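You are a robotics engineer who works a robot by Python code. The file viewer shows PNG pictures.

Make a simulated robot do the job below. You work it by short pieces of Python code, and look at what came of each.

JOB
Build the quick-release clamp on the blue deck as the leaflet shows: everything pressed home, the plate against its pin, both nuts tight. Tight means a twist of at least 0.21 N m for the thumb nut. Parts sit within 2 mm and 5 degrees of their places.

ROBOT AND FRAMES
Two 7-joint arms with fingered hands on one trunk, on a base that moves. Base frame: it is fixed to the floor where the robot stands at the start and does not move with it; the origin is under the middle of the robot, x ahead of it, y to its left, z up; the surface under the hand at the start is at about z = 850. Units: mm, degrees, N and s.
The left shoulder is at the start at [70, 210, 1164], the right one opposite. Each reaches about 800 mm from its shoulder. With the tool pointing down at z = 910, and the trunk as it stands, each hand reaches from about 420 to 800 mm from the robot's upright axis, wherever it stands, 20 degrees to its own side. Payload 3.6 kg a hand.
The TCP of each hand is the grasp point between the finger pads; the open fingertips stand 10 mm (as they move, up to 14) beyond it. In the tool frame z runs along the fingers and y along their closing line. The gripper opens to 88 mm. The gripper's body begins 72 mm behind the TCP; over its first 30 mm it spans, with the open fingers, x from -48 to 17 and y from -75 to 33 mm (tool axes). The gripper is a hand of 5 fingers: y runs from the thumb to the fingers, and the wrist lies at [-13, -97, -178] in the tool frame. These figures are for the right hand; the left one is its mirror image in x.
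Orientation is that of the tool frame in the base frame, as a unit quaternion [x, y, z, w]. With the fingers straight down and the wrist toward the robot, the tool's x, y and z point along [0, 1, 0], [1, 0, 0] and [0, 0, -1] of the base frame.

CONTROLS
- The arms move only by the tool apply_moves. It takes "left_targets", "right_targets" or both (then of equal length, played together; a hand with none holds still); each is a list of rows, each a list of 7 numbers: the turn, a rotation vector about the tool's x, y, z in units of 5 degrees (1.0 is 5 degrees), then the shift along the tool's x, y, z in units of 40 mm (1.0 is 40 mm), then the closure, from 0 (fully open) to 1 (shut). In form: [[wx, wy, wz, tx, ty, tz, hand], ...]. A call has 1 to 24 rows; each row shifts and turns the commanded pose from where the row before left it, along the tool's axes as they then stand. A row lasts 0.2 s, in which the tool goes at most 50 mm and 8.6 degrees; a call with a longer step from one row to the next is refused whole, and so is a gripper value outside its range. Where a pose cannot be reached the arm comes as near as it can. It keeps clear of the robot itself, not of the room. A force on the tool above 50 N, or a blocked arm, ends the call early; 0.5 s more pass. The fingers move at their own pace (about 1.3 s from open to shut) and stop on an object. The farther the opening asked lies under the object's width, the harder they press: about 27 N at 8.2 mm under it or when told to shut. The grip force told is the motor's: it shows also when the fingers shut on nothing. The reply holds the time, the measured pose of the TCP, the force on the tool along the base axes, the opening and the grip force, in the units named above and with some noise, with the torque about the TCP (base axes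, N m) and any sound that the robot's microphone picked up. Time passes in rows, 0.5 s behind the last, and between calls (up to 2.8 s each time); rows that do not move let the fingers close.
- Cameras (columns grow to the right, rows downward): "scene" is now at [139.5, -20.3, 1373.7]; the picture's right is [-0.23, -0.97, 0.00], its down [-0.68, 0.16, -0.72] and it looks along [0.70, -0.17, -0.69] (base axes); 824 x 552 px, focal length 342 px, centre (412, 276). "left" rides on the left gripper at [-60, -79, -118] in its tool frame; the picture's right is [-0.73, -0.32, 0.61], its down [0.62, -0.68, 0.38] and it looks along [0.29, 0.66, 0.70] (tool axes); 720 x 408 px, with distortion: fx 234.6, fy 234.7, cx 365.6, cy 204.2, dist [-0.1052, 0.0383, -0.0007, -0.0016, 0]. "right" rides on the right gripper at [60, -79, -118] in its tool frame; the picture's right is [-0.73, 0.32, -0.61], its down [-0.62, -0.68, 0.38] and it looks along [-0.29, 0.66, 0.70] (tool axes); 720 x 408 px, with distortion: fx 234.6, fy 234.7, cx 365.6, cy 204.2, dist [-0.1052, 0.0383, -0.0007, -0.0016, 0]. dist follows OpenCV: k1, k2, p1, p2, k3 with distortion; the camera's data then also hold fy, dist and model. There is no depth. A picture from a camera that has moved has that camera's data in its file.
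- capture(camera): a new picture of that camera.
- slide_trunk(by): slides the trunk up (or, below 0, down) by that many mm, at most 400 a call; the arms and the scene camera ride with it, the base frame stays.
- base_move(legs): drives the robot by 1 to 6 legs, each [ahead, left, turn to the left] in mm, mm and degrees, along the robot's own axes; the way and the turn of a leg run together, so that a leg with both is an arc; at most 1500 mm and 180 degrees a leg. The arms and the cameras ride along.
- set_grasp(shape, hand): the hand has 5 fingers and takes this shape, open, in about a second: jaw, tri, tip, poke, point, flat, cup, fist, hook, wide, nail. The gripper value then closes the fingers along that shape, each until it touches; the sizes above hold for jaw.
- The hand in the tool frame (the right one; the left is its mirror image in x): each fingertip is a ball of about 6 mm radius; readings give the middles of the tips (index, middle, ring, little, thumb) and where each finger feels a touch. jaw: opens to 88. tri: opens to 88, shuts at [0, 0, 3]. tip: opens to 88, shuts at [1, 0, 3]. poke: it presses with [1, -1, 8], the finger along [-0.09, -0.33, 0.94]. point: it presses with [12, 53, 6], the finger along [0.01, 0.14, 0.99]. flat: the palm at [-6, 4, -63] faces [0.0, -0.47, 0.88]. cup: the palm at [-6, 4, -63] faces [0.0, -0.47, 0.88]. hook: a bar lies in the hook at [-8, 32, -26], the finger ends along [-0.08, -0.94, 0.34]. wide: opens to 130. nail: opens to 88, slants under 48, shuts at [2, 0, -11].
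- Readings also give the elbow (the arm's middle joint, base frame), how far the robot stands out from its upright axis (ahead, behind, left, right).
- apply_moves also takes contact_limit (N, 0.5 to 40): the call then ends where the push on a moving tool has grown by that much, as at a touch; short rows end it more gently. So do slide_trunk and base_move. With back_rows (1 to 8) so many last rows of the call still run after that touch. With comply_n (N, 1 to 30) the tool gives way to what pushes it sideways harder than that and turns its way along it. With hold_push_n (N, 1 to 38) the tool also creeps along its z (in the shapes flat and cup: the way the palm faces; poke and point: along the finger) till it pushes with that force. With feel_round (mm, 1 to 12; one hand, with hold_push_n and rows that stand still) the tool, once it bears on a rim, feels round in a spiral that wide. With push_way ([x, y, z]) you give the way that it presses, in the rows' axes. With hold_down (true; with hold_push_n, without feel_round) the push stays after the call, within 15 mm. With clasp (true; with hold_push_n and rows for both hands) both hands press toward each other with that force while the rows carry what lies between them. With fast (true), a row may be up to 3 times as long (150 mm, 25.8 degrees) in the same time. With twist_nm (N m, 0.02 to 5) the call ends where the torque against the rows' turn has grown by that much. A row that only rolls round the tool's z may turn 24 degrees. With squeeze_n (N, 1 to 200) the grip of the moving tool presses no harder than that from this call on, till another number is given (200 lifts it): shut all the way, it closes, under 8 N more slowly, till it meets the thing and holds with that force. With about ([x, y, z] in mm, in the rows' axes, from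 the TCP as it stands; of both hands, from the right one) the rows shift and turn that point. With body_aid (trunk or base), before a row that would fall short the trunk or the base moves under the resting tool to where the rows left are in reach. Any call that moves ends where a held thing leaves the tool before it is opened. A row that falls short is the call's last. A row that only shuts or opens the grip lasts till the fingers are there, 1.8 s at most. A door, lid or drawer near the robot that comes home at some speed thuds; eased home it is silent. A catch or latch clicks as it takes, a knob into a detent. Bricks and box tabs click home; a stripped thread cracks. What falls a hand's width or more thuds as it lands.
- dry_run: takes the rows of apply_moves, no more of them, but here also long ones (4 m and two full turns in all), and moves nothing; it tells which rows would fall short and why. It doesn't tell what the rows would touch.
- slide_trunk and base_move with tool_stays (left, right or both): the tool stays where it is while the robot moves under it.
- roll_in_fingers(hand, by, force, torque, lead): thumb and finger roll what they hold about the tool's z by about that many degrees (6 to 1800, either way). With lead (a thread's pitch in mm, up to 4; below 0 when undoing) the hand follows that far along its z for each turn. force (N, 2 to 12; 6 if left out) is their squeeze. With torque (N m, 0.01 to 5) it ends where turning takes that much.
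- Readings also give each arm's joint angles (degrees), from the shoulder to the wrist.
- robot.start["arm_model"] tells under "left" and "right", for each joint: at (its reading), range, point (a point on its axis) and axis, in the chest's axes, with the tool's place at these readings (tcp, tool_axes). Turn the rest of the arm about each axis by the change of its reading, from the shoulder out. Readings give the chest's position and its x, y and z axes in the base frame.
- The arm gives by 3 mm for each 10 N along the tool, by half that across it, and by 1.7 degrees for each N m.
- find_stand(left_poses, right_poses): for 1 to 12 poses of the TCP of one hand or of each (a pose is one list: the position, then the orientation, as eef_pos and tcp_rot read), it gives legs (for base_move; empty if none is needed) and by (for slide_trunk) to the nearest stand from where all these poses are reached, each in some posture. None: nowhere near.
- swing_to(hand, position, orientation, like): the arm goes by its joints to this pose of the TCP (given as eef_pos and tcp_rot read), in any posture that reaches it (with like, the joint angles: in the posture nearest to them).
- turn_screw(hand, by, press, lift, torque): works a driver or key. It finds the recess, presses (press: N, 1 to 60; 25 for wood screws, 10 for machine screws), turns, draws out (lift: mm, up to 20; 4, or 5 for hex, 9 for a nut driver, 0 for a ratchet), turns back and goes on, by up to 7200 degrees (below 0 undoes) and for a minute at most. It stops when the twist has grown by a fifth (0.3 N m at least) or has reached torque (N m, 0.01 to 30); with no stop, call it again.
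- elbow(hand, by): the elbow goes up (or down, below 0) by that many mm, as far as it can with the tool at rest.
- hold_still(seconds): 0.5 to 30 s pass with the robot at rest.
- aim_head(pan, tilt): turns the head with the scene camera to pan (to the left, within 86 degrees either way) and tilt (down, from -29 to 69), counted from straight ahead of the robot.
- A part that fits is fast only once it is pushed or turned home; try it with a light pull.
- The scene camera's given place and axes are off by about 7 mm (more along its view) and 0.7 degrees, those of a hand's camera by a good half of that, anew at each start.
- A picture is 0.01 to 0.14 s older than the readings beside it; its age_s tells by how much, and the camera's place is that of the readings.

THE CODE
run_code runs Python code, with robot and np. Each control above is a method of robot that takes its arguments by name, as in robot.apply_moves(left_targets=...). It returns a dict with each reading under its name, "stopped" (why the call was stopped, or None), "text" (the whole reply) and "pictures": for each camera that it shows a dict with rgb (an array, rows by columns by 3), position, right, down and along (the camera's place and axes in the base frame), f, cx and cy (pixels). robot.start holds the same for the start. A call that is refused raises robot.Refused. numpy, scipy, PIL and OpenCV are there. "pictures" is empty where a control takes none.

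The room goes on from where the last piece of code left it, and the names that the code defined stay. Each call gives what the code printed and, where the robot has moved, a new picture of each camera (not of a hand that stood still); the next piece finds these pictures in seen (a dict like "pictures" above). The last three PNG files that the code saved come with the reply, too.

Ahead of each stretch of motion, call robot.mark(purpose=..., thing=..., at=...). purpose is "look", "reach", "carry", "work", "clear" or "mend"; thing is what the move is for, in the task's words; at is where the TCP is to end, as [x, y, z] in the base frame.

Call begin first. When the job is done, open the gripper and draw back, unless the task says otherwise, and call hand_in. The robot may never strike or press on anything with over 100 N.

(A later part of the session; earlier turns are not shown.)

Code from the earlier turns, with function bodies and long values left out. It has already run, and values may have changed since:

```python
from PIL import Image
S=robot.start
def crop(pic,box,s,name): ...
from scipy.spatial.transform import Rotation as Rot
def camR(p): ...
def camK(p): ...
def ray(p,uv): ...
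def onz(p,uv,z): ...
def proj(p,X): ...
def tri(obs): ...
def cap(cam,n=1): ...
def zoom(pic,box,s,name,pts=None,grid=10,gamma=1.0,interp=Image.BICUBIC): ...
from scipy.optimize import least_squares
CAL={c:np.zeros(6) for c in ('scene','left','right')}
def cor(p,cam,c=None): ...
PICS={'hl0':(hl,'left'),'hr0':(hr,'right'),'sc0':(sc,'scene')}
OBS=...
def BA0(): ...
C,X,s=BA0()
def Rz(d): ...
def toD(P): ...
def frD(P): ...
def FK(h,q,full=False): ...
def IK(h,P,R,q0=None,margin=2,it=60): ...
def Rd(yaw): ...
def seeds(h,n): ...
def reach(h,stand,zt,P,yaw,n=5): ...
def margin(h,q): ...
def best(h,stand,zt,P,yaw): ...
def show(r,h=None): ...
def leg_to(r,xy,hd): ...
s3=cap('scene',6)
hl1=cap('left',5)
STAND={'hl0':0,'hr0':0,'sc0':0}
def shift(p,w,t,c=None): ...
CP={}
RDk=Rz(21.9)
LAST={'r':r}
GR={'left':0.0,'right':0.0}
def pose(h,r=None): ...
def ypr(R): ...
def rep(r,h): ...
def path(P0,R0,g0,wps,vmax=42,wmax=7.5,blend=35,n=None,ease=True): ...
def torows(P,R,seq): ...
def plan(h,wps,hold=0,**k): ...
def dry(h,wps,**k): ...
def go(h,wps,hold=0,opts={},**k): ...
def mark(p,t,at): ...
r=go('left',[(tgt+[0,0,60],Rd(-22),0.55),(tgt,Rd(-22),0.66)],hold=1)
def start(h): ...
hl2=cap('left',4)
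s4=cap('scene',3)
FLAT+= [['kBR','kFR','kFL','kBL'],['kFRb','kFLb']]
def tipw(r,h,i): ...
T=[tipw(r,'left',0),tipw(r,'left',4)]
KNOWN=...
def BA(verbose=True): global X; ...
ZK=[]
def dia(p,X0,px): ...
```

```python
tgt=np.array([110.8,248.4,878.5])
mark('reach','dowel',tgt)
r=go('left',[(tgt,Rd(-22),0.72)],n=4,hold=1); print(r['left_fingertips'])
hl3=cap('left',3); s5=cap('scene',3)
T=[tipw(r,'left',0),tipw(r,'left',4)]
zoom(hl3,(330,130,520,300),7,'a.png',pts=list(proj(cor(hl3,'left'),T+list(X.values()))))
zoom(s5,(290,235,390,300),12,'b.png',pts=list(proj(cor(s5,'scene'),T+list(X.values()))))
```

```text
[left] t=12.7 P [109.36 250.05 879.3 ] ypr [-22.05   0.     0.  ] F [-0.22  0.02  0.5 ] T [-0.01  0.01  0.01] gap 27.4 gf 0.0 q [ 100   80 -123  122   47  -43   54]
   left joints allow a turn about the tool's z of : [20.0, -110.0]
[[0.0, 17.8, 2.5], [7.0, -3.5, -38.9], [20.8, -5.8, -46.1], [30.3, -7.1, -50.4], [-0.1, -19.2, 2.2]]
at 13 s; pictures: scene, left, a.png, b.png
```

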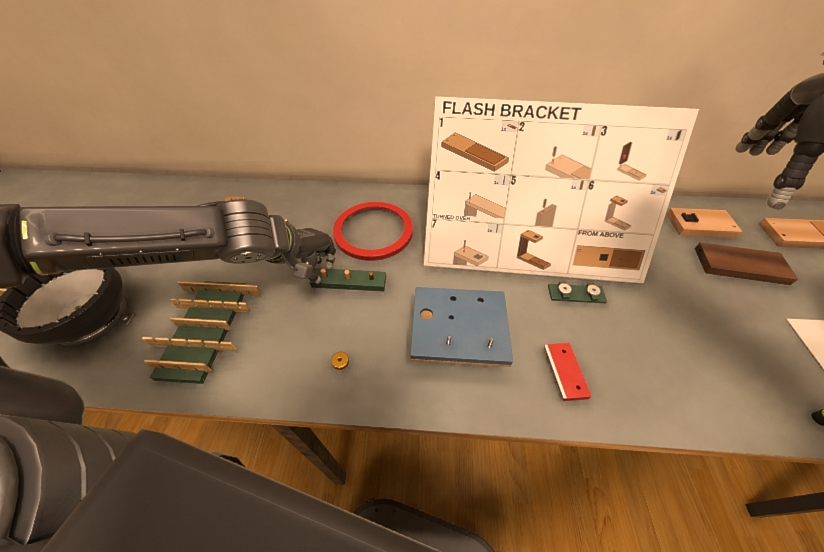

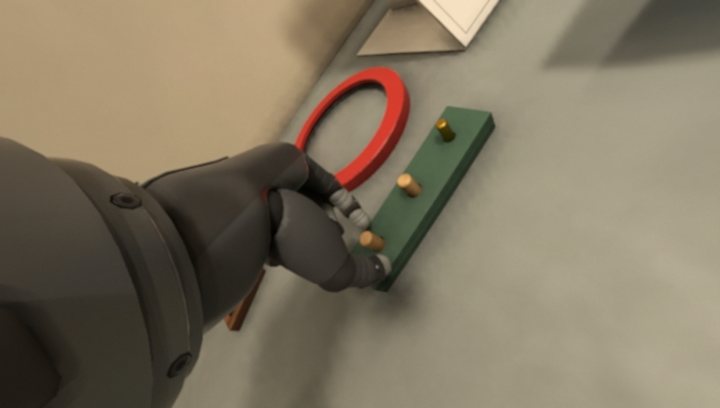

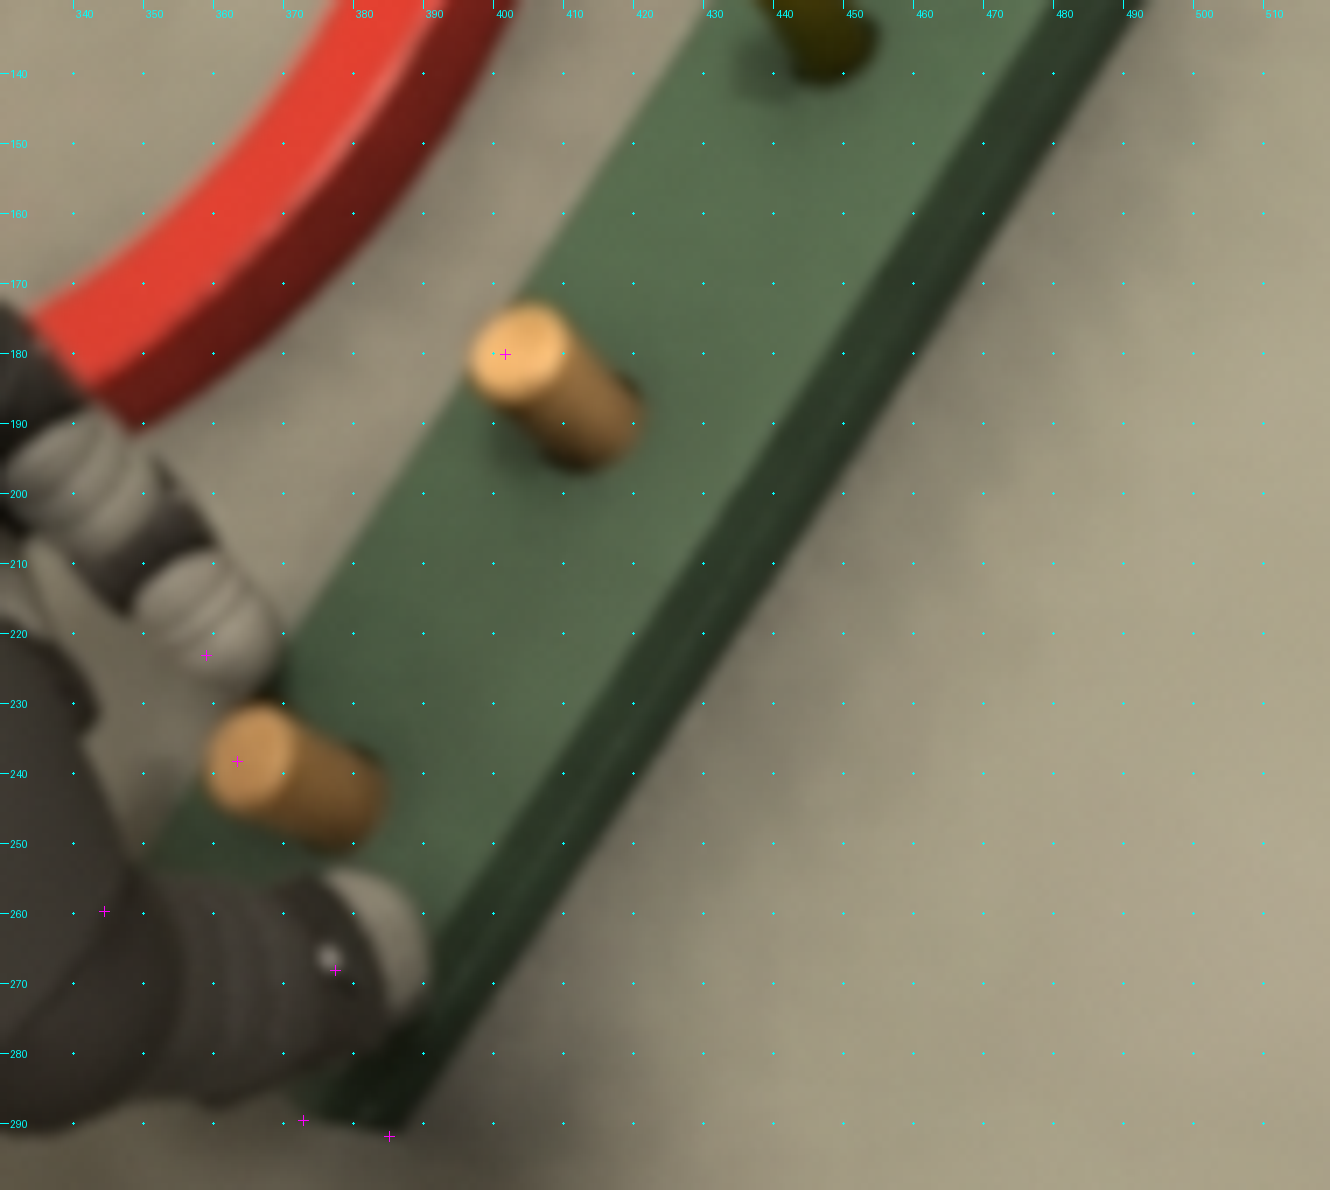

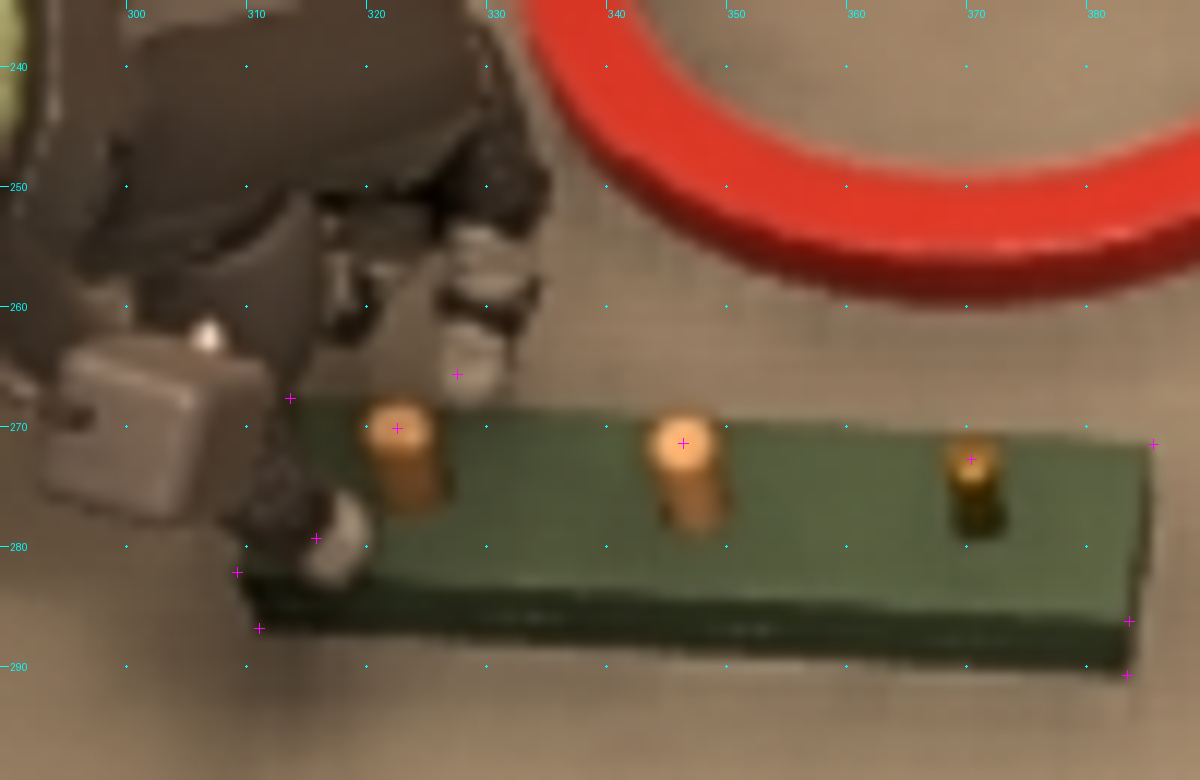

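```python
def mount(h):
    Rs=[];ts=[]
    p=S['pictures'][h]; R=Rot.from_quat(S[h+'_tcp_rot']).as_matrix()
    return R.T@(np.array(p['position'])-np.array(S[h+'_eef_pos'])), camR(p)@R
for h in ('left','right'): print(mount(h))
print(r['pictures']['left']['position'],hl3['position'],seen['left']['position'])
R=Rot.from_quat(r['left_tcp_rot']).as_matrix()
print(R.T@(r['pictures']['left']['position']-np.array(r['left_eef_pos'])),R.T@(hl3['position']-np.array(r['left_eef_pos'])))
print(camR(hl3)@R)
c=robot.capture(camera='left'); print(c['text'],c['taken'])
print(r['text'])
```

```text
(array([ -58.74,  -78.33, -116.81]), array([[-0.72, -0.32,  0.61],
       [ 0.63, -0.68,  0.38],
       [ 0.29,  0.66,  0.69]]))
(array([  62.58,  -77.98, -119.  ]), array([[-0.73,  0.32, -0.61],
       [-0.62, -0.68,  0.38],
       [-0.29,  0.66,  0.7 ]]))
Traceback (most recent call last):
  File "code20", line 7, in <module>
    print(r['pictures']['left']['position'],hl3['position'],seen['left']['position'])
          ~~~~~~~~~~~~~^^^^^^^^
KeyError: 'left'
at 13 s; pictures: none, as the robot has not moved
```

```python
print(hl3['position'],seen['left']['position'])
R=Rot.from_quat(r['left_tcp_rot']).as_matrix()
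print(R.T@(hl3['position']-np.array(r['left_eef_pos'])))
with np.printoptions(precision=4):
    print(camR(hl3)@R)
    print(camR(hl2)@R)
    for p in (hl3,seen['left']): print(p['right'],p['down'],p['along'])
c=robot.capture(camera='left'); print(c['text'],c['taken'],c['pictures']['left']['position'])
print(r['text'])
```

```text
[921.9 265.9 996.5] [921.9 265.9 996.5]
[ -60.23  -78.33 -117.2 ]
[[-0.7262 -0.3219  0.6075]
 [ 0.6235 -0.6805  0.3848]
 [ 0.2896  0.6582  0.6949]]
[[-0.7251 -0.3211  0.6092]
 [ 0.6236 -0.6815  0.383 ]
 [ 0.2922  0.6576  0.6944]]
[-0.7357 -0.2994 -0.6075] [-0.0572  0.9212 -0.3848] [ 0.6748 -0.2483 -0.6949]
[-0.7357 -0.2994 -0.6075] [-0.0572  0.9212 -0.3848] [ 0.6748 -0.2483 -0.6949]
taken  [921.9 265.9 996.5]
time_s: 12.7
left_eef_pos: [1020.1, 254.9, 879.3]
left_tcp_rot: [0.92, 0.391, 0.0, 0.0]
left_force: [-0.2, 0.1, 0.5]
left_torque: [-0.01, 0.01, 0.01]
left_finger_gap: 27.4
left_grasp_force: 0.0
left_shape: tip
left_fingertips: [[0.0, 17.8, 2.5], [7.0, -3.5, -38.9], [20.8, -5.8, -46.1], [30.3, -7.1, -50.4], [-0.1, -19.2, 2.2]]
left_joint angles: [100.1, 80.1, -123.0, 122.3, 47.2, -42.7, 54.4]
left_elbow: [881.8, 593.4, 1165.1]
right_eef_pos: [761.4, -212.4, 1166.8]
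right_tcp_rot: [0.892, 0.452, -0.001, 0.0]
right_force: [0.1, -0.7, 0.3]
right_torque: [0.02, 0.0, -0.01]
right_finger_gap: 87.7
right_grasp_force: 0.0
right_shape: jaw
right_fingertips: [[5.0, 48.7, 1.7], [-8.7, 50.3, 3.0], [-23.4, 50.2, 0.0], [-35.5, 48.2, -15.6], [0.1, -49.8, 1.6]]
right_joint angles: [121.8, 53.9, -96.5, 107.3, 83.8, -80.8, 54.1]
right_elbow: [398.1, -228.8, 1269.7]
left joints allow a turn about the tool's z of: [20.0, -110.0]
trunk travel left (down, up): [-700.0, 240.0]
robot x, y, heading: [464.0, 272.6, -36.3]
stands out: [592.0, 267.0, 578.0, 509.0]
chest position: [463.1, 270.0, 1166.1]
chest axes: [[0.8071, -0.5905, -0.0023], [0.5905, 0.8071, -0.0004], [0.0021, -0.001, 1.0]]
head pan, tilt: [18.0, 50.0]
at 13 s; pictures: none, as the robot has not moved
```

```python
print(hl2['position'], Rd(-22.05).T@(toD(hl2['position'])-[114.5,248.78,919.6]))
for i in range(3):
    rr=robot.hold_still(seconds=0.5); c=robot.capture(camera='left')['pictures']['left']
    P,R=pose('left',rr); print(P,toD(c['position']),R.T@(toD(c['position'])-P),rr['left_fingertips'][0],rr['left_fingertips'][4],rr['left_finger_gap'],rr['chest position'])
r=rr; LAST['r']=r
hl3=cap('left',3); s5=cap('scene',3)
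T=[tipw(r,'left',0),tipw(r,'left',4)]
zoom(hl3,(330,100,520,300),7,'a.png',pts=list(proj(cor(hl3,'left'),T+list(X.values()))))
zoom(s5,(290,235,390,300),12,'b.png',pts=list(proj(cor(s5,'scene'),T+list(X.values()))))
```

```text
[ 925.9  264.4 1037.6] [ -59.29  -79.66 -118.  ]
[109.45 250.09 879.3 ] [ 14.14 223.63 996.6 ] [ -60.3   -78.41 -117.3 ] [0.0, 17.8, 2.5] [-0.1, -19.2, 2.2] 27.4 [463.1, 270.0, 1166.1]
[109.45 250.09 879.4 ] [ 14.23 223.67 996.6 ] [ -60.23  -78.33 -117.2 ] [0.0, 17.8, 2.5] [-0.1, -19.2, 2.2] 27.4 [463.1, 270.0, 1166.1]
[109.45 250.09 879.4 ] [ 14.23 223.67 996.6 ] [ -60.23  -78.33 -117.2 ] [0.0, 17.8, 2.5] [-0.1, -19.2, 2.2] 27.4 [463.1, 270.0, 1166.1]
at 14 s; pictures: scene, a.png, b.png
```

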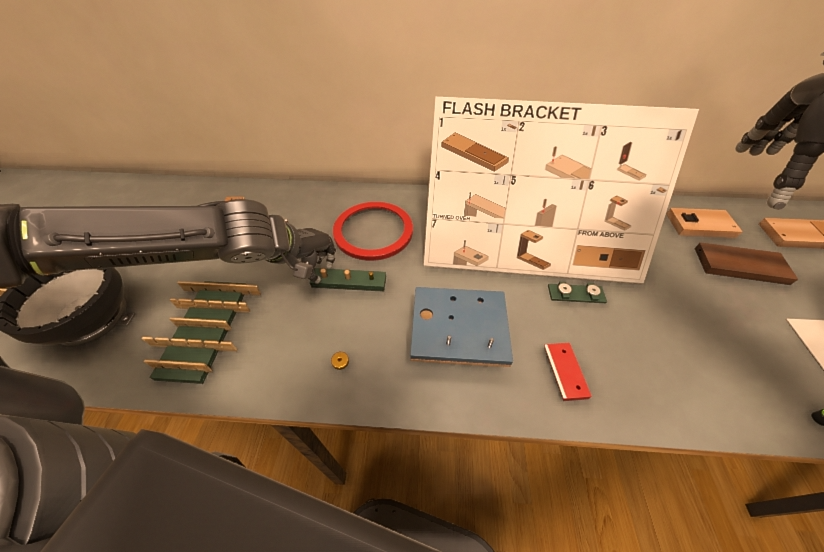

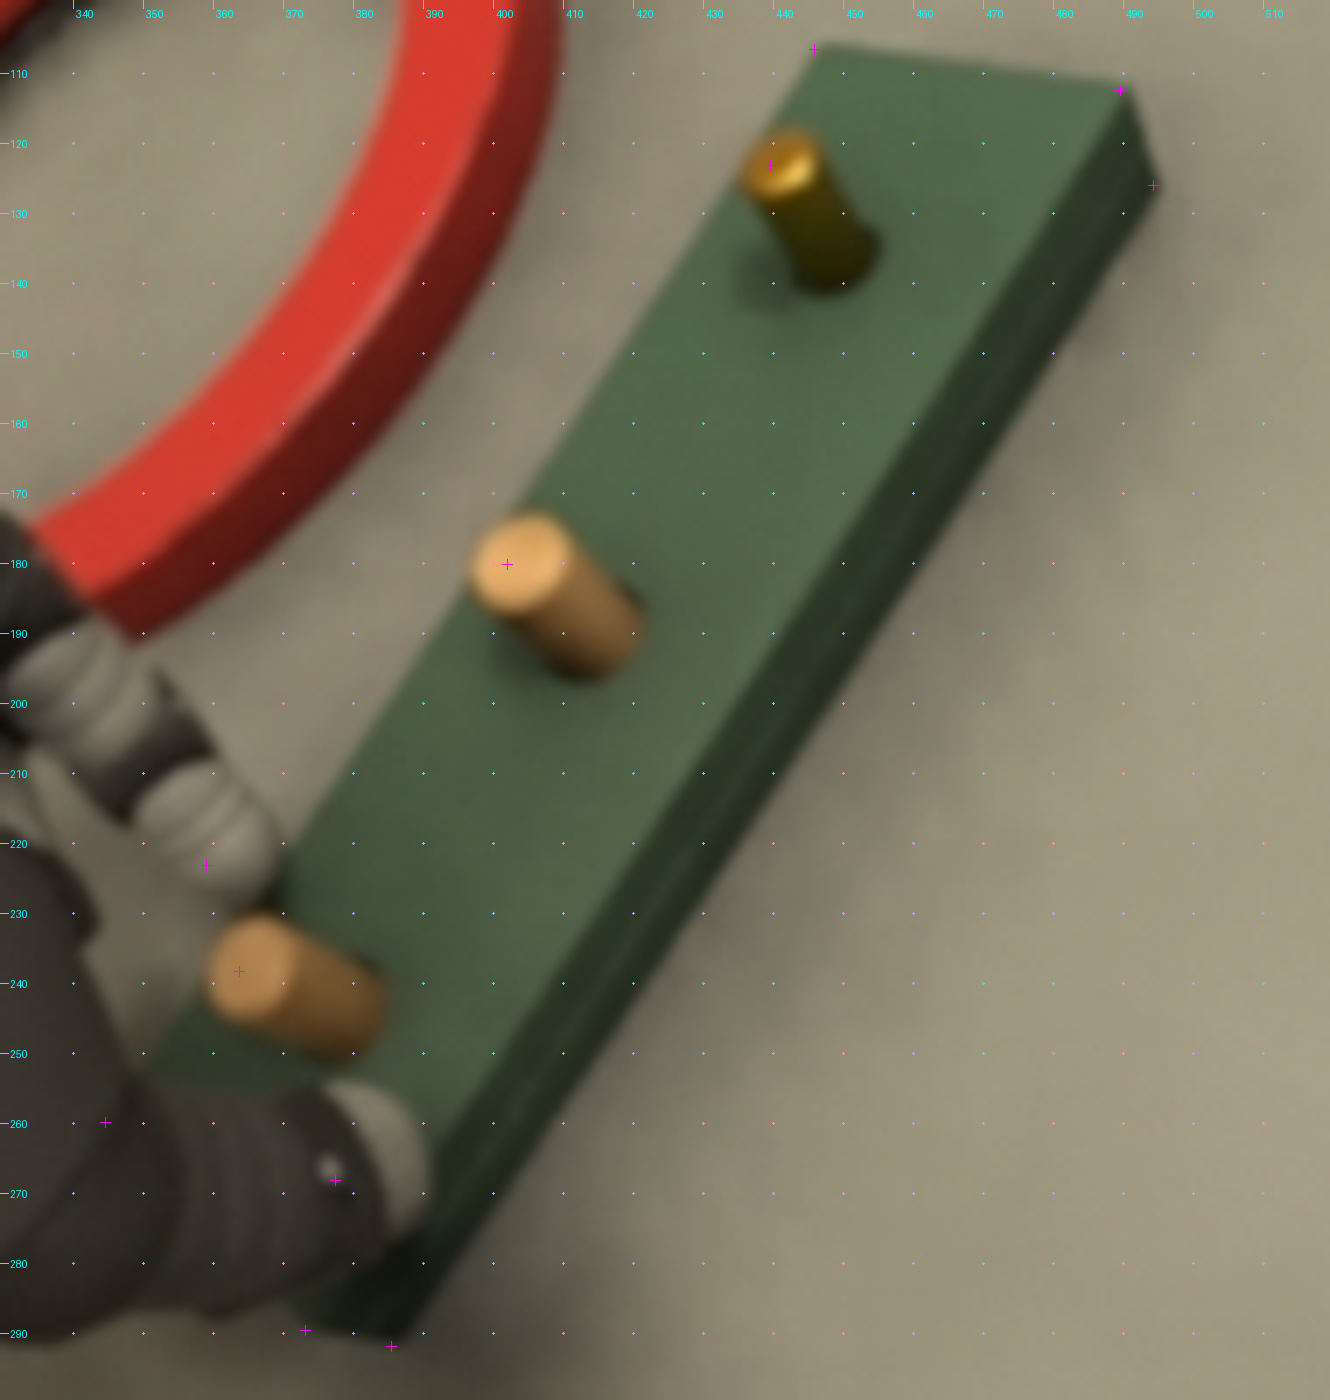

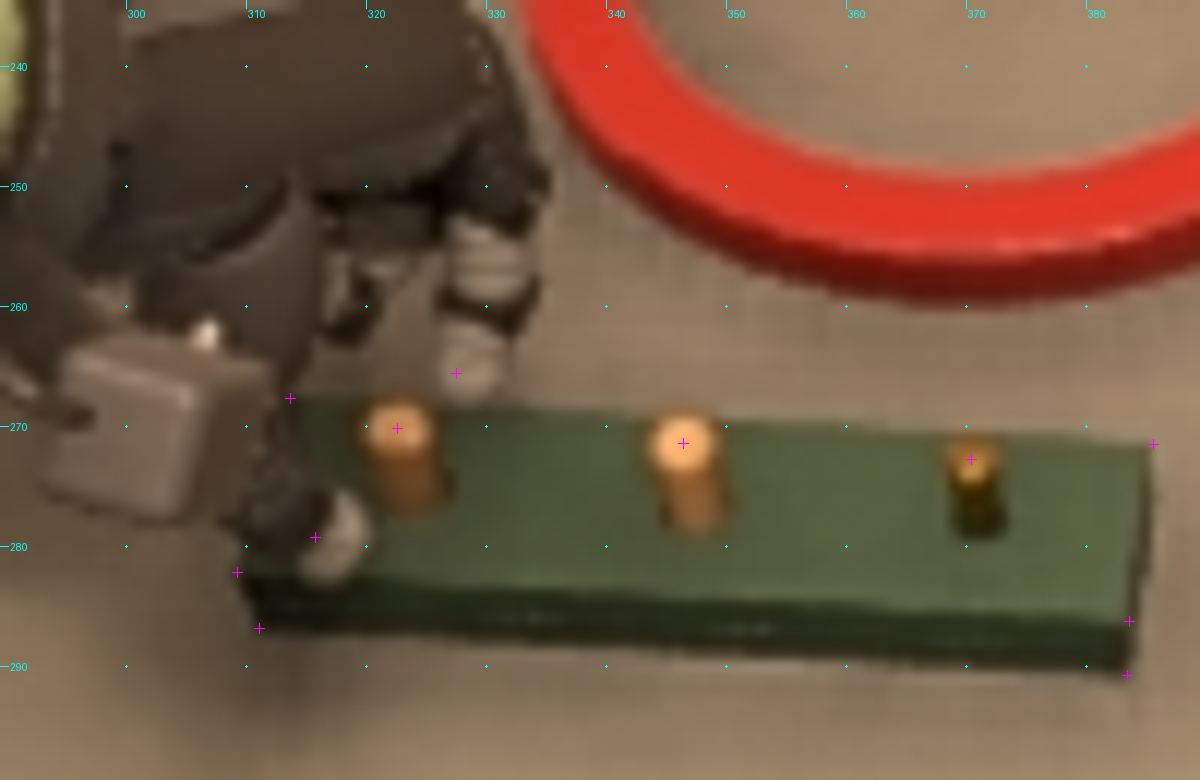

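```python
def orth(M):
    u,_,vt=np.linalg.svd(M); return u@vt
ML=orth(np.array([[-0.7259,-0.3225,0.6074],[0.6237,-0.6809,0.3837],[0.2898,0.6574,0.6955]]))
MIR=np.diag([-1,1,1.])
MR=np.diag([-1,1,1.])@ML@MIR
MOUNT={'left':(np.array([-60.,-79,-118]),ML),'right':(np.array([60.,-79,-118]),MR)}
print(MR, camR(S['pictures']['right'])@Rot.from_quat(S['right_tcp_rot']).as_matrix())
def toolw(p,h):
    o,M=MOUNT[h]; R=camR(p).T@M
    return np.array(p['position'])-R@o,R
def toolD(p,h):
    P,R=toolw(p,h); return toD(P),RDk@R
for p in (hl1,hl2,hl3): P,R=toolD(p,'left'); print(P,ypr(R))
def tp(p,h,v): P,R=toolw(p,h); return P+R@np.array(v)
PICS.update({'hl3':(hl3,'left'),'s5':(s5,'scene')})
OBS['hl3']=dict(d1=(365.5,237.8),d2=(403.9,179.9),pin=(441.0,122.9),kBR=(446.7,105.4),kFR=(490.8,111.2),kFRb=(495.5,126.4),kFLb=(386.5,291.5))
OBS['s5']=dict(d1=(322.6,270.2),d2=(346.4,271.3),pin=(370.5,272.8))
KNOWN=[('hl2',tp(hl2,'left',[-0.3,21.5,4.2]),(360.7,217.5),0.6),('hl2',tp(hl2,'left',[0,-22.3,2.7]),(382.5,269.3),1.5),('s4',tp(hl2,'left',[-0.3,21.5,4.2]),(325.8,248.2),0.5),('s4',tp(hl2,'left',[0,-22.3,2.7]),(311.3,264.4),0.8),
('hl3',tp(hl3,'left',[0,17.8,2.5]),(361.7,220.6),0.6),('hl3',tp(hl3,'left',[-0.1,-19.2,2.2]),(380.3,264.8),1.5),('s5',tp(hl3,'left',[0,17.8,2.5]),(328.7,265),0.5),('s5',tp(hl3,'left',[-0.1,-19.2,2.2]),(316.6,279.2),0.8)]
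BA(['d1','d2','pin','h1','h2','hp','kFR','kFRb'])
P,R=toolw(hl3,'left'); print('dowel top in tool',R.T@(X['d1']-P))
```

```text
[[-0.73  0.32 -0.61]
 [-0.62 -0.68  0.38]
 [-0.29  0.66  0.7 ]] [[-0.73  0.32 -0.61]
 [-0.62 -0.68  0.38]
 [-0.29  0.66  0.7 ]]
[ 149.99  128.   1153.78] [-14.21   0.28  -0.03]
[114.3  250.01 919.79] [-21.97  -0.05   0.12]
[110.09 249.57 878.68] [-22.04  -0.07  -0.01]
{'scene': array([-0.76, -0.38, -0.47, -2.93,  1.6 , -4.28]), 'left': array([-0.39,  0.11, -0.28,  1.36,  4.64, -0.79]), 'right': array([-0.34,  0.3 , -0.2 ,  2.49,  1.16, -8.29])} stand [-0.38  0.7  -0.02] rms 0.5808829630684194
hl1 {'kBR': array([ 0.9, -0.1])}
hl3 {'kFRb': array([-0. , -0.8])}
known [array([-0.1,  0.3]), array([-1.4,  0.6]), array([0.1, 0.1]), array([-0.4, -0.4]), array([-0.3,  0.2]), array([-0.2,  0.2]), array([-0.3,  0.5]), array([ 0.1, -0.1])]
d1 [110.96 249.36 880.37] [1.25 0.36 1.41]
d2 [111.31 204.44 880.48] [1.2  0.43 1.38]
h1 [ 39.11  10.99 917.09] [1.21 0.78 1.48]
h2 [ 39.37 -33.02 917.1 ] [1.24 0.88 1.48]
hp [  2.91  13.89 917.11] [1.18 0.8  1.48]
kFR [ 94.93 133.88 864.04] [1.17 0.75 1.42]
kFRb [ 93.38 135.78 851.86] [1.25 1.32 2.2 ]
pin [111.76 159.45 880.32] [1.17 0.51 1.34]
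dowel top in tool [ 0.13  0.89 -1.69]
at 14 s; pictures: none, as the robot has not moved
```

```python
def now(h):
    p=robot.capture(camera=h)['pictures'][h]; return toolD(p,h)
def start(h): return now(h)
def rep(r,h):
    LAST['r']=r
    for hh in ([h] if h in('left','right') else ['left','right']):
        P,R=pose(hh,r); P2,R2=now(hh)
        print(f"[{hh}] t={r['time_s']} P",P2,'ypr',ypr(R2),'(eef-cam',P-P2,') F',RDk@np.array(r[hh+'_force']),'T',RDk@np.array(r[hh+'_torque']),'gap',r[hh+'_finger_gap'],'gf',r[hh+'_grasp_force'],'q',np.round(r[hh+'_joint angles']).astype(int),'tips',r[hh+'_fingertips'][0],r[hh+'_fingertips'][4])
    if r.get('stopped'): print('STOPPED:',r['stopped'])
    known={'stopped','text','pictures','time_s','trunk travel left (down, up)','robot x, y, heading','stands out','chest position','chest axes','head pan, tilt'}
    for k in r:
        if k not in known and not any(k==f'{s_}_{x}' for s_ in ('left','right') for x in ['eef_pos','tcp_rot','force','torque','finger_gap','grasp_force','shape','fingertips','joint angles','elbow']): print('  ',k,':',r[k])
    return r
def rows(h,rw,**opts):
    r=robot.apply_moves(**{h+'_targets':[[float(x) for x in q] for q in rw]},**opts); GR[h]=rw[-1][6]; return rep(r,h)
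mark('reach','dowel',[111,249.4,877.7])
r=rows('left',[[0,0,0,0.1/40,1.2/40,1.0/40,0.8],[0,0,0,0,0,0,1]])
hl4=cap('left',2)
zoom(hl4,(330,190,420,300),10,'a.png')
```

```text
[left] t=16.0 P [111.08 251.07 878.34] ypr [-21.9   -0.06  -0.03] (eef-cam [ 0.89 -2.44  1.96] ) F [-0.04 -0.45 -0.3 ] T [-0.01 -0.02 -0.02] gap 0.1 gf 0.0 q [ 100   80 -123  122   47  -43   54] tips [-3.3, -1.3, 0.4] [6.2, 1.0, -0.1]
STOPPED: stopped in row 2 (left hand): the held thing left the tool; the commanded pose is now the measured one
   left joints allow a turn about the tool's z of : [20.0, -110.0]
   stopped in row 2 (left hand) : the held thing left the tool; the commanded pose is now the measured one
at 16 s; pictures: scene, left, a.png
```

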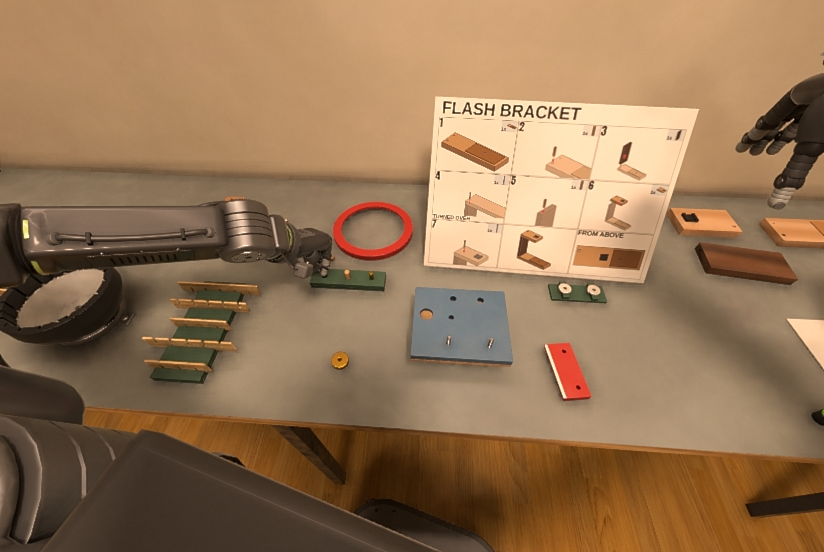

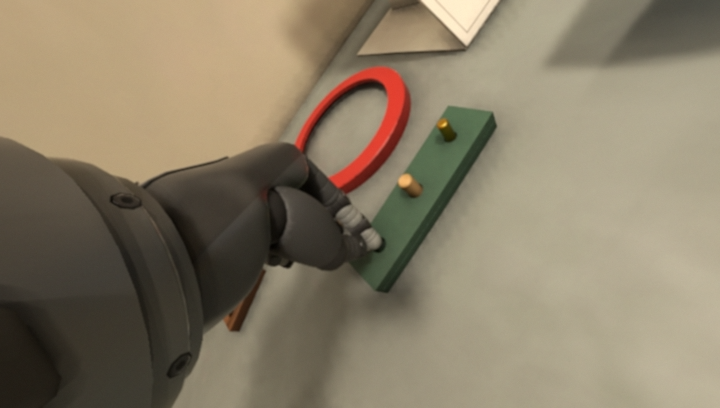

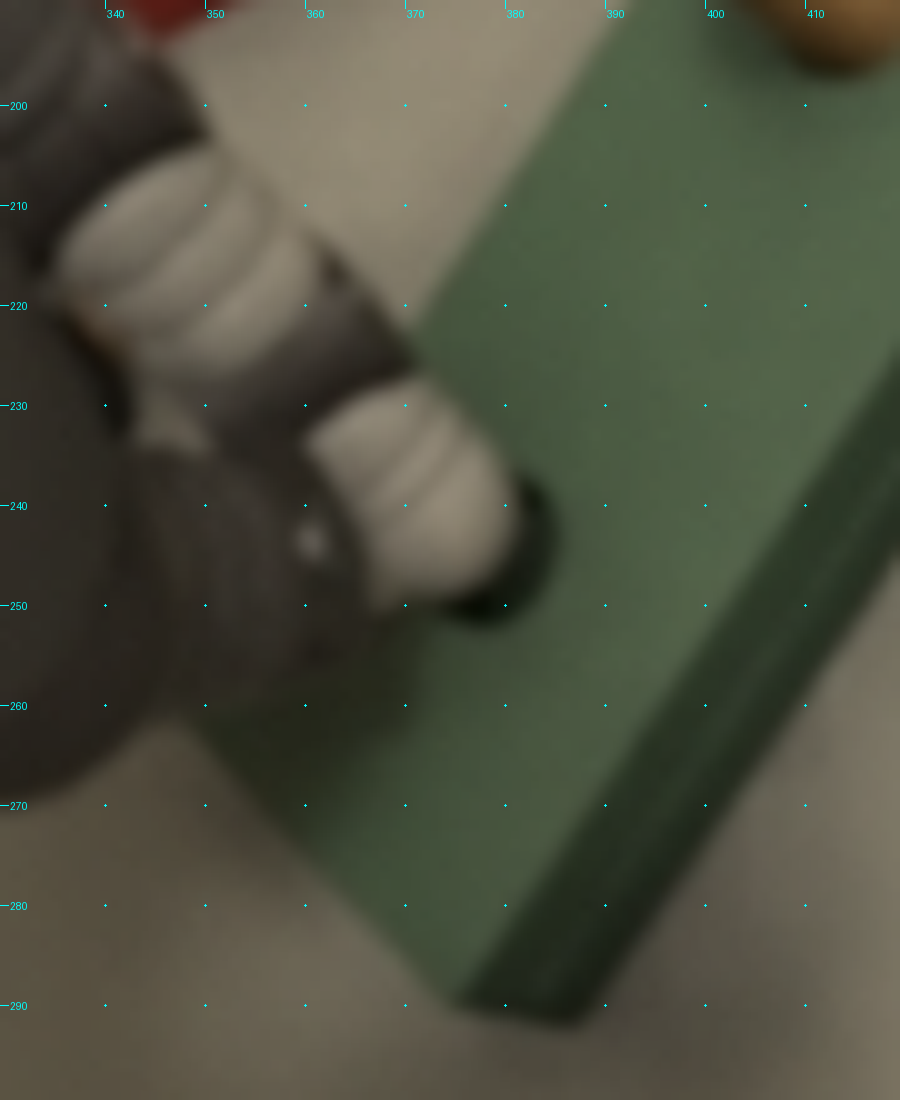

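```python
print(r['text'])
s6=cap('scene',6); hl4=cap('left',6)
zoom(s6,(270,215,390,305),11,'a.png',gamma=0.7)
zoom(hl4,(240,150,420,320),7,'b.png',gamma=0.55)
d=np.abs(s6['rgbf']-s5['rgbf']).max(2); Image.fromarray(np.clip(d*4,0,255).astype(np.uint8)).resize((1648,1104)).save('c.png')
```

```text
time_s: 16.0
left_eef_pos: [1022.0, 252.6, 880.3]
left_tcp_rot: [0.92, 0.391, 0.0, 0.0]
left_force: [-0.2, -0.4, -0.3]
left_torque: [-0.02, -0.01, -0.02]
left_finger_gap: 0.1
left_grasp_force: 0.0
left_shape: tip
left_fingertips: [[-3.3, -1.3, 0.4], [6.3, -2.8, -38.9], [21.7, -6.1, -47.9], [30.4, -7.6, -52.0], [6.2, 1.0, -0.1]]
left_joint angles: [100.0, 79.9, -122.9, 122.0, 47.2, -42.6, 54.3]
left_elbow: [878.9, 593.4, 1165.5]
right_eef_pos: [761.4, -212.5, 1166.7]
right_tcp_rot: [0.892, 0.452, -0.001, 0.0]
right_force: [0.4, -0.3, -1.1]
right_torque: [0.01, -0.01, -0.01]
right_finger_gap: 87.7
right_grasp_force: 0.0
right_shape: jaw
right_fingertips: [[5.0, 48.7, 1.7], [-8.7, 50.3, 3.0], [-23.4, 50.2, 0.0], [-35.5, 48.2, -15.6], [0.1, -49.8, 1.6]]
right_joint angles: [121.8, 53.9, -96.5, 107.3, 83.8, -80.8, 54.1]
right_elbow: [398.1, -228.8, 1269.7]
left joints allow a turn about the tool's z of: [20.0, -110.0]
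trunk travel left (down, up): [-702.0, 238.0]
robot x, y, heading: [464.0, 272.6, -36.3]
stands out: [592.0, 267.0, 578.0, 509.0]
chest position: [463.0, 269.9, 1166.1]
chest axes: [[0.8071, -0.5904, -0.0023], [0.5904, 0.8071, -0.0004], [0.0021, -0.0011, 1.0]]
head pan, tilt: [18.0, 50.0]
stopped in row 2 (left hand): the held thing left the tool; the commanded pose is now the measured one
at 16 s; pictures: a.png, b.png, c.png
```

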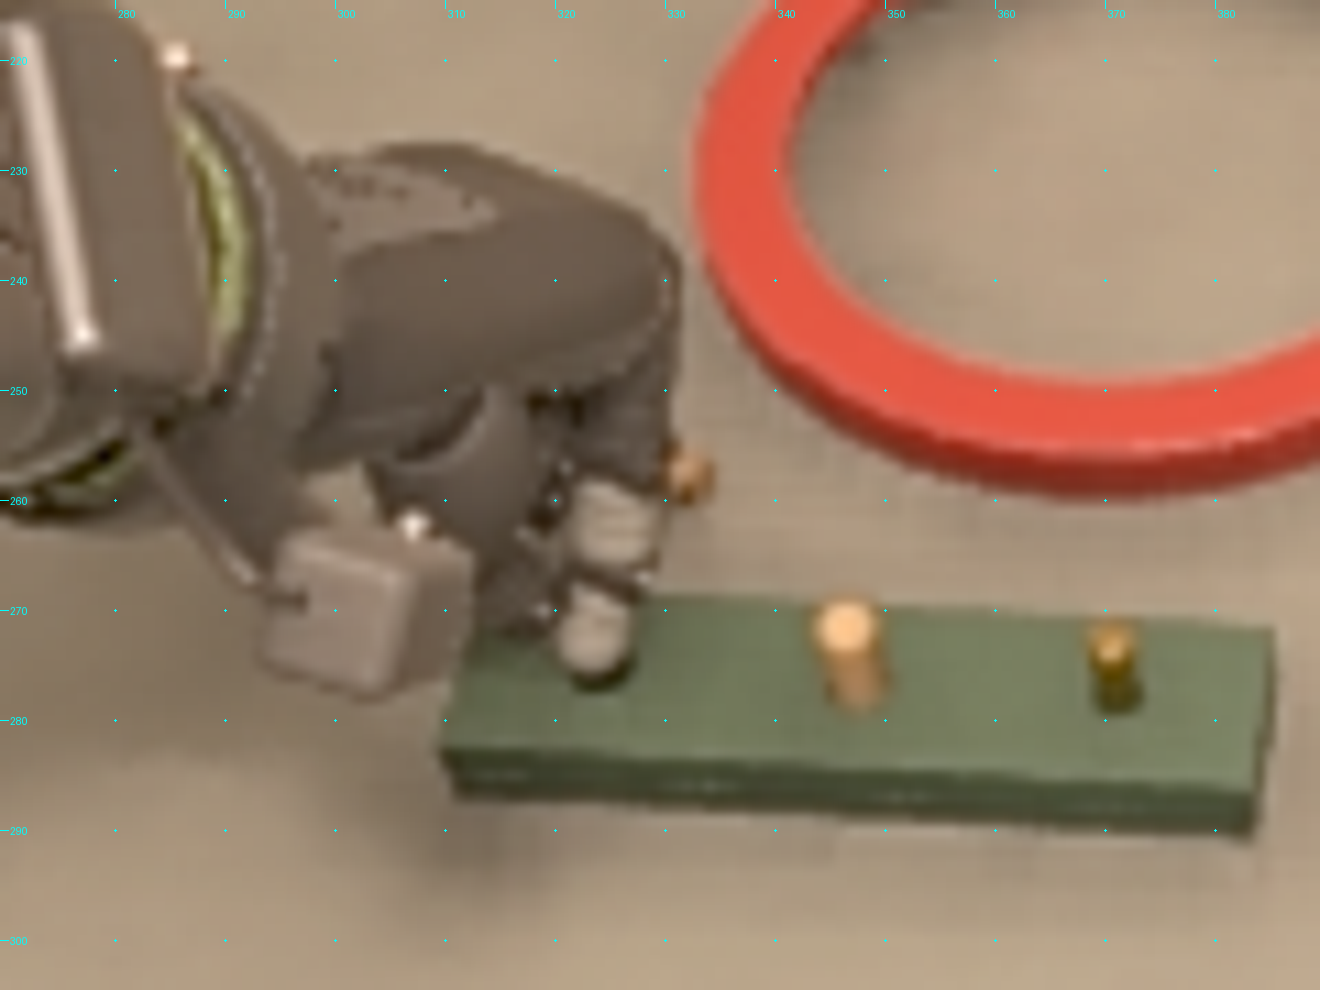

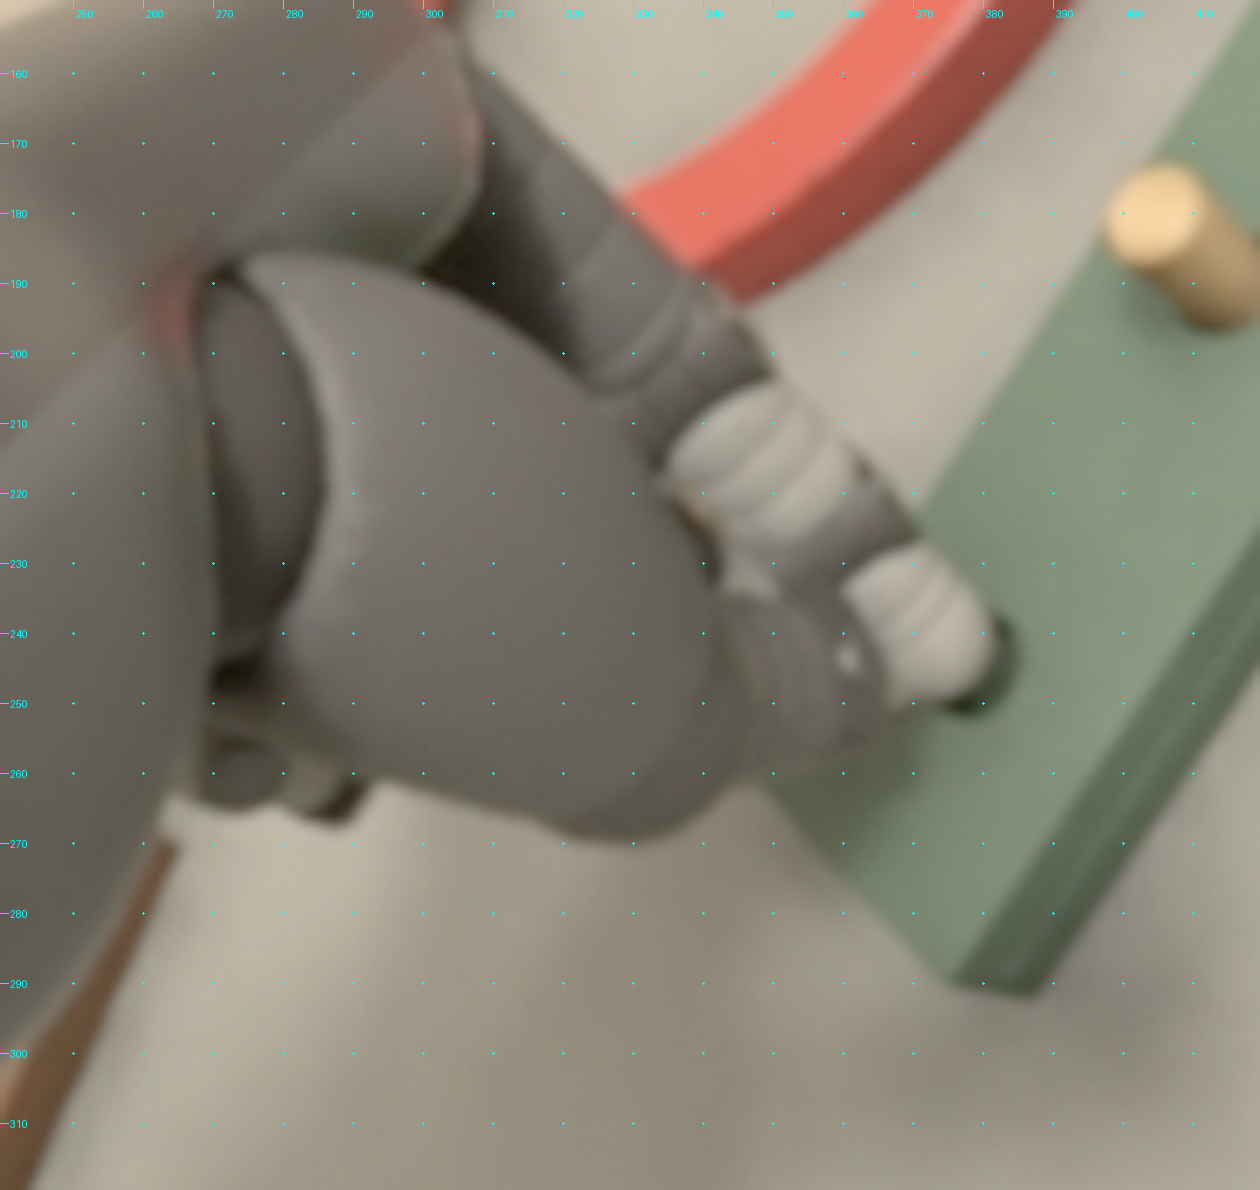

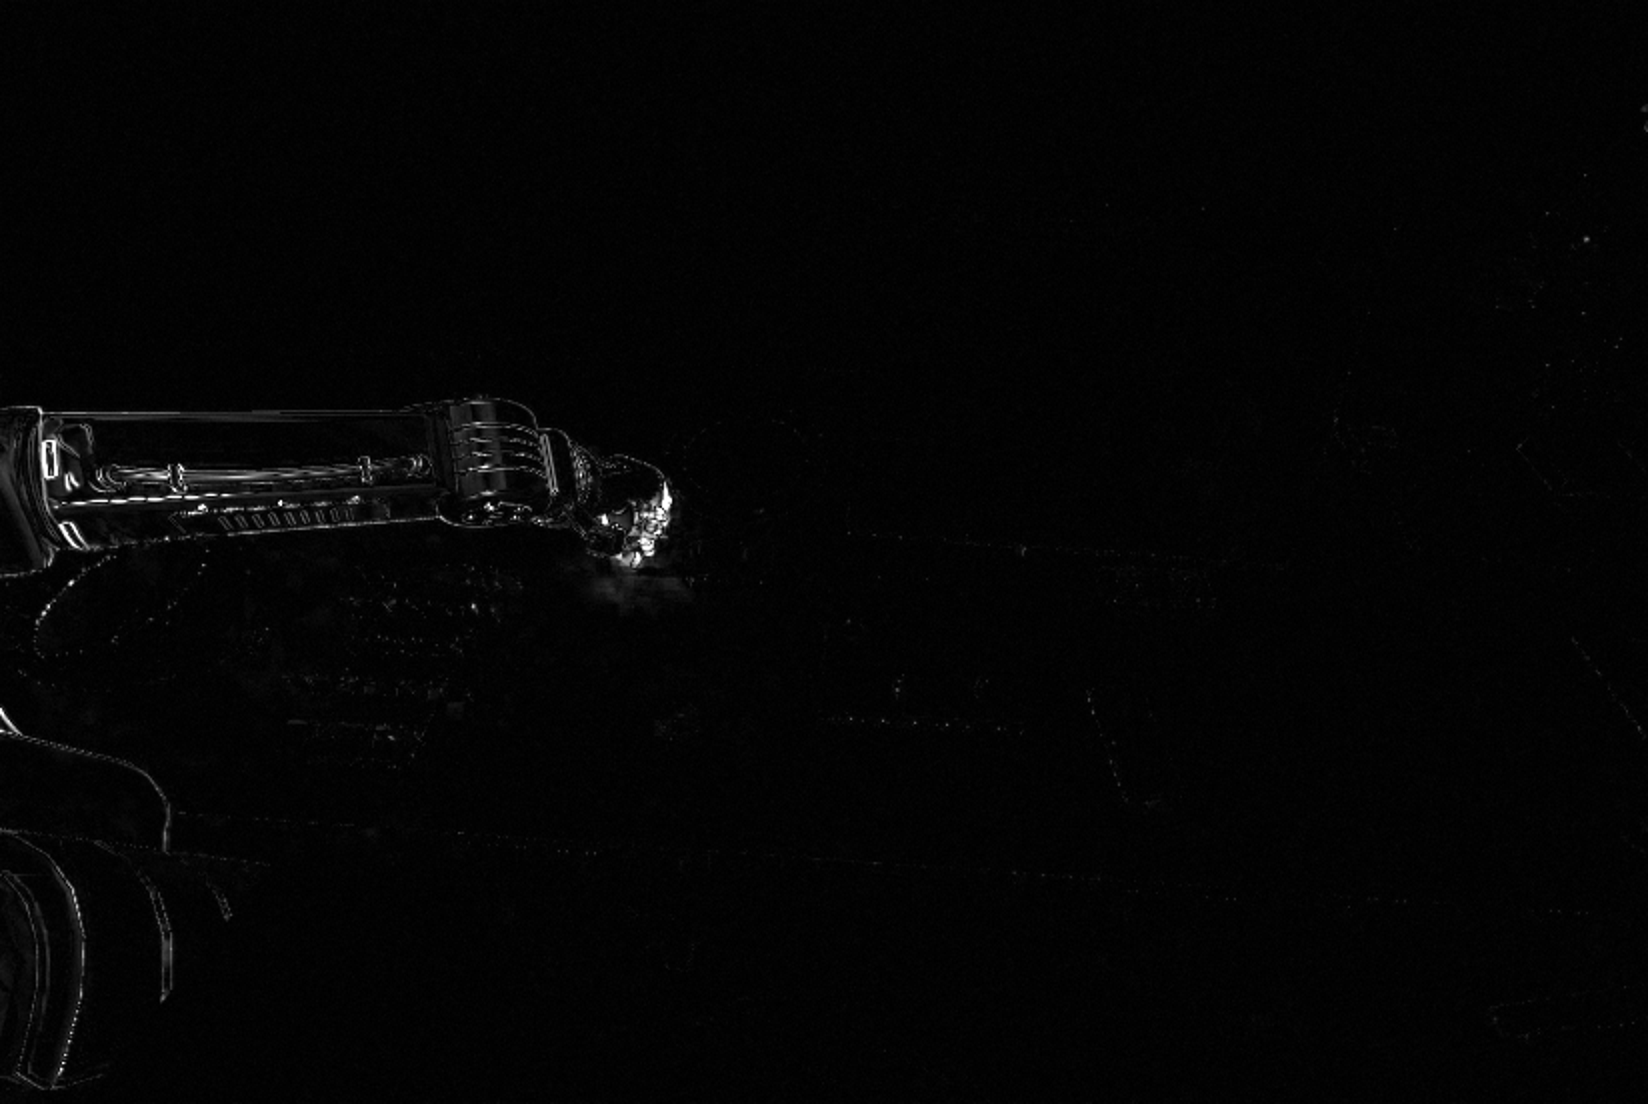

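```python
def now(h,r=None):
    r=r or LAST['r']
    p=robot.capture(camera=h)['pictures'][h]; P,R=toolD(p,h); P2,R2=pose(h,r)
    return (P+P2)/2,orth(R*0.7+R2*0.3)
def rep(r,h):
    LAST['r']=r
    for hh in ([h] if h in('left','right') else ['left','right']):
        P,R=pose(hh,r); P2,R2=now(hh)
        print(f"[{hh}] t={r['time_s']} P",P2,'ypr',ypr(R2),'(±',P-P2,') F',RDk@np.array(r[hh+'_force']),'T',RDk@np.array(r[hh+'_torque']),'gap',r[hh+'_finger_gap'],'gf',r[hh+'_grasp_force'],'q',np.round(r[hh+'_joint angles']).astype(int),'tips',r[hh+'_fingertips'][0],r[hh+'_fingertips'][4])
    if r.get('stopped'): print('STOPPED:',r['stopped'])
    known={'stopped','text','pictures','time_s','trunk travel left (down, up)','robot x, y, heading','stands out','chest position','chest axes','head pan, tilt'}
    for k in r:
        if k not in known and not k.startswith('stopped') and not any(k==f'{s_}_{x}' for s_ in ('left','right') for x in ['eef_pos','tcp_rot','force','torque','finger_gap','grasp_force','shape','fingertips','joint angles','elbow']): print('  ',k,':',r[k])
    return r
def hcap(h,n=3):
    p=cap(h,n); P,R=toolw(p,h); p['raw']=p['position'].copy()
    p['position']=p['position']+(np.array(LAST['r'][h+'_eef_pos'])-P)/2
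    p['tips']=np.array(LAST['r'][h+'_fingertips']); return p
EST={}
def start(h):
    return EST.pop(h) if h in EST else now(h)
EST['left']=(np.array([111.3,249.4,878.3]),Rd(-22))
tgt=np.array([111.5,204.3,876.0])
mark('reach','dowel',tgt)
r=go('left',[([111.3,249,897],None,0.8),([111.5,204.5,899],None,0.72),(tgt,Rd(-22),0.72)],vmax=16,blend=10,hold=1)
hl5=hcap('left'); s7=cap('scene',4)
zoom(hl5,(290,150,480,330),7,'a.png',pts=list(proj(cor(hl5,'left'),list(X.values()))))
zoom(s7,(290,235,390,300),12,'b.png')
```

```text
[left] t=18.0 P [111.22 205.72 875.7 ] ypr [-21.98  -0.01  -0.08] (± [-0.69 -0.14  0.2 ] ) F [ 0.37 -0.39 -0.4 ] T [-0.01  0.01 -0.03] gap 21.5 gf 0.1 q [  96   72 -120  123   43  -47   64] tips [-0.2, 17.9, 4.2] [0.4, -19.1, 2.5]
   left joints allow a turn about the tool's z of : [20.0, -120.0]
at 18 s; pictures: scene, left, a.png, b.png
```

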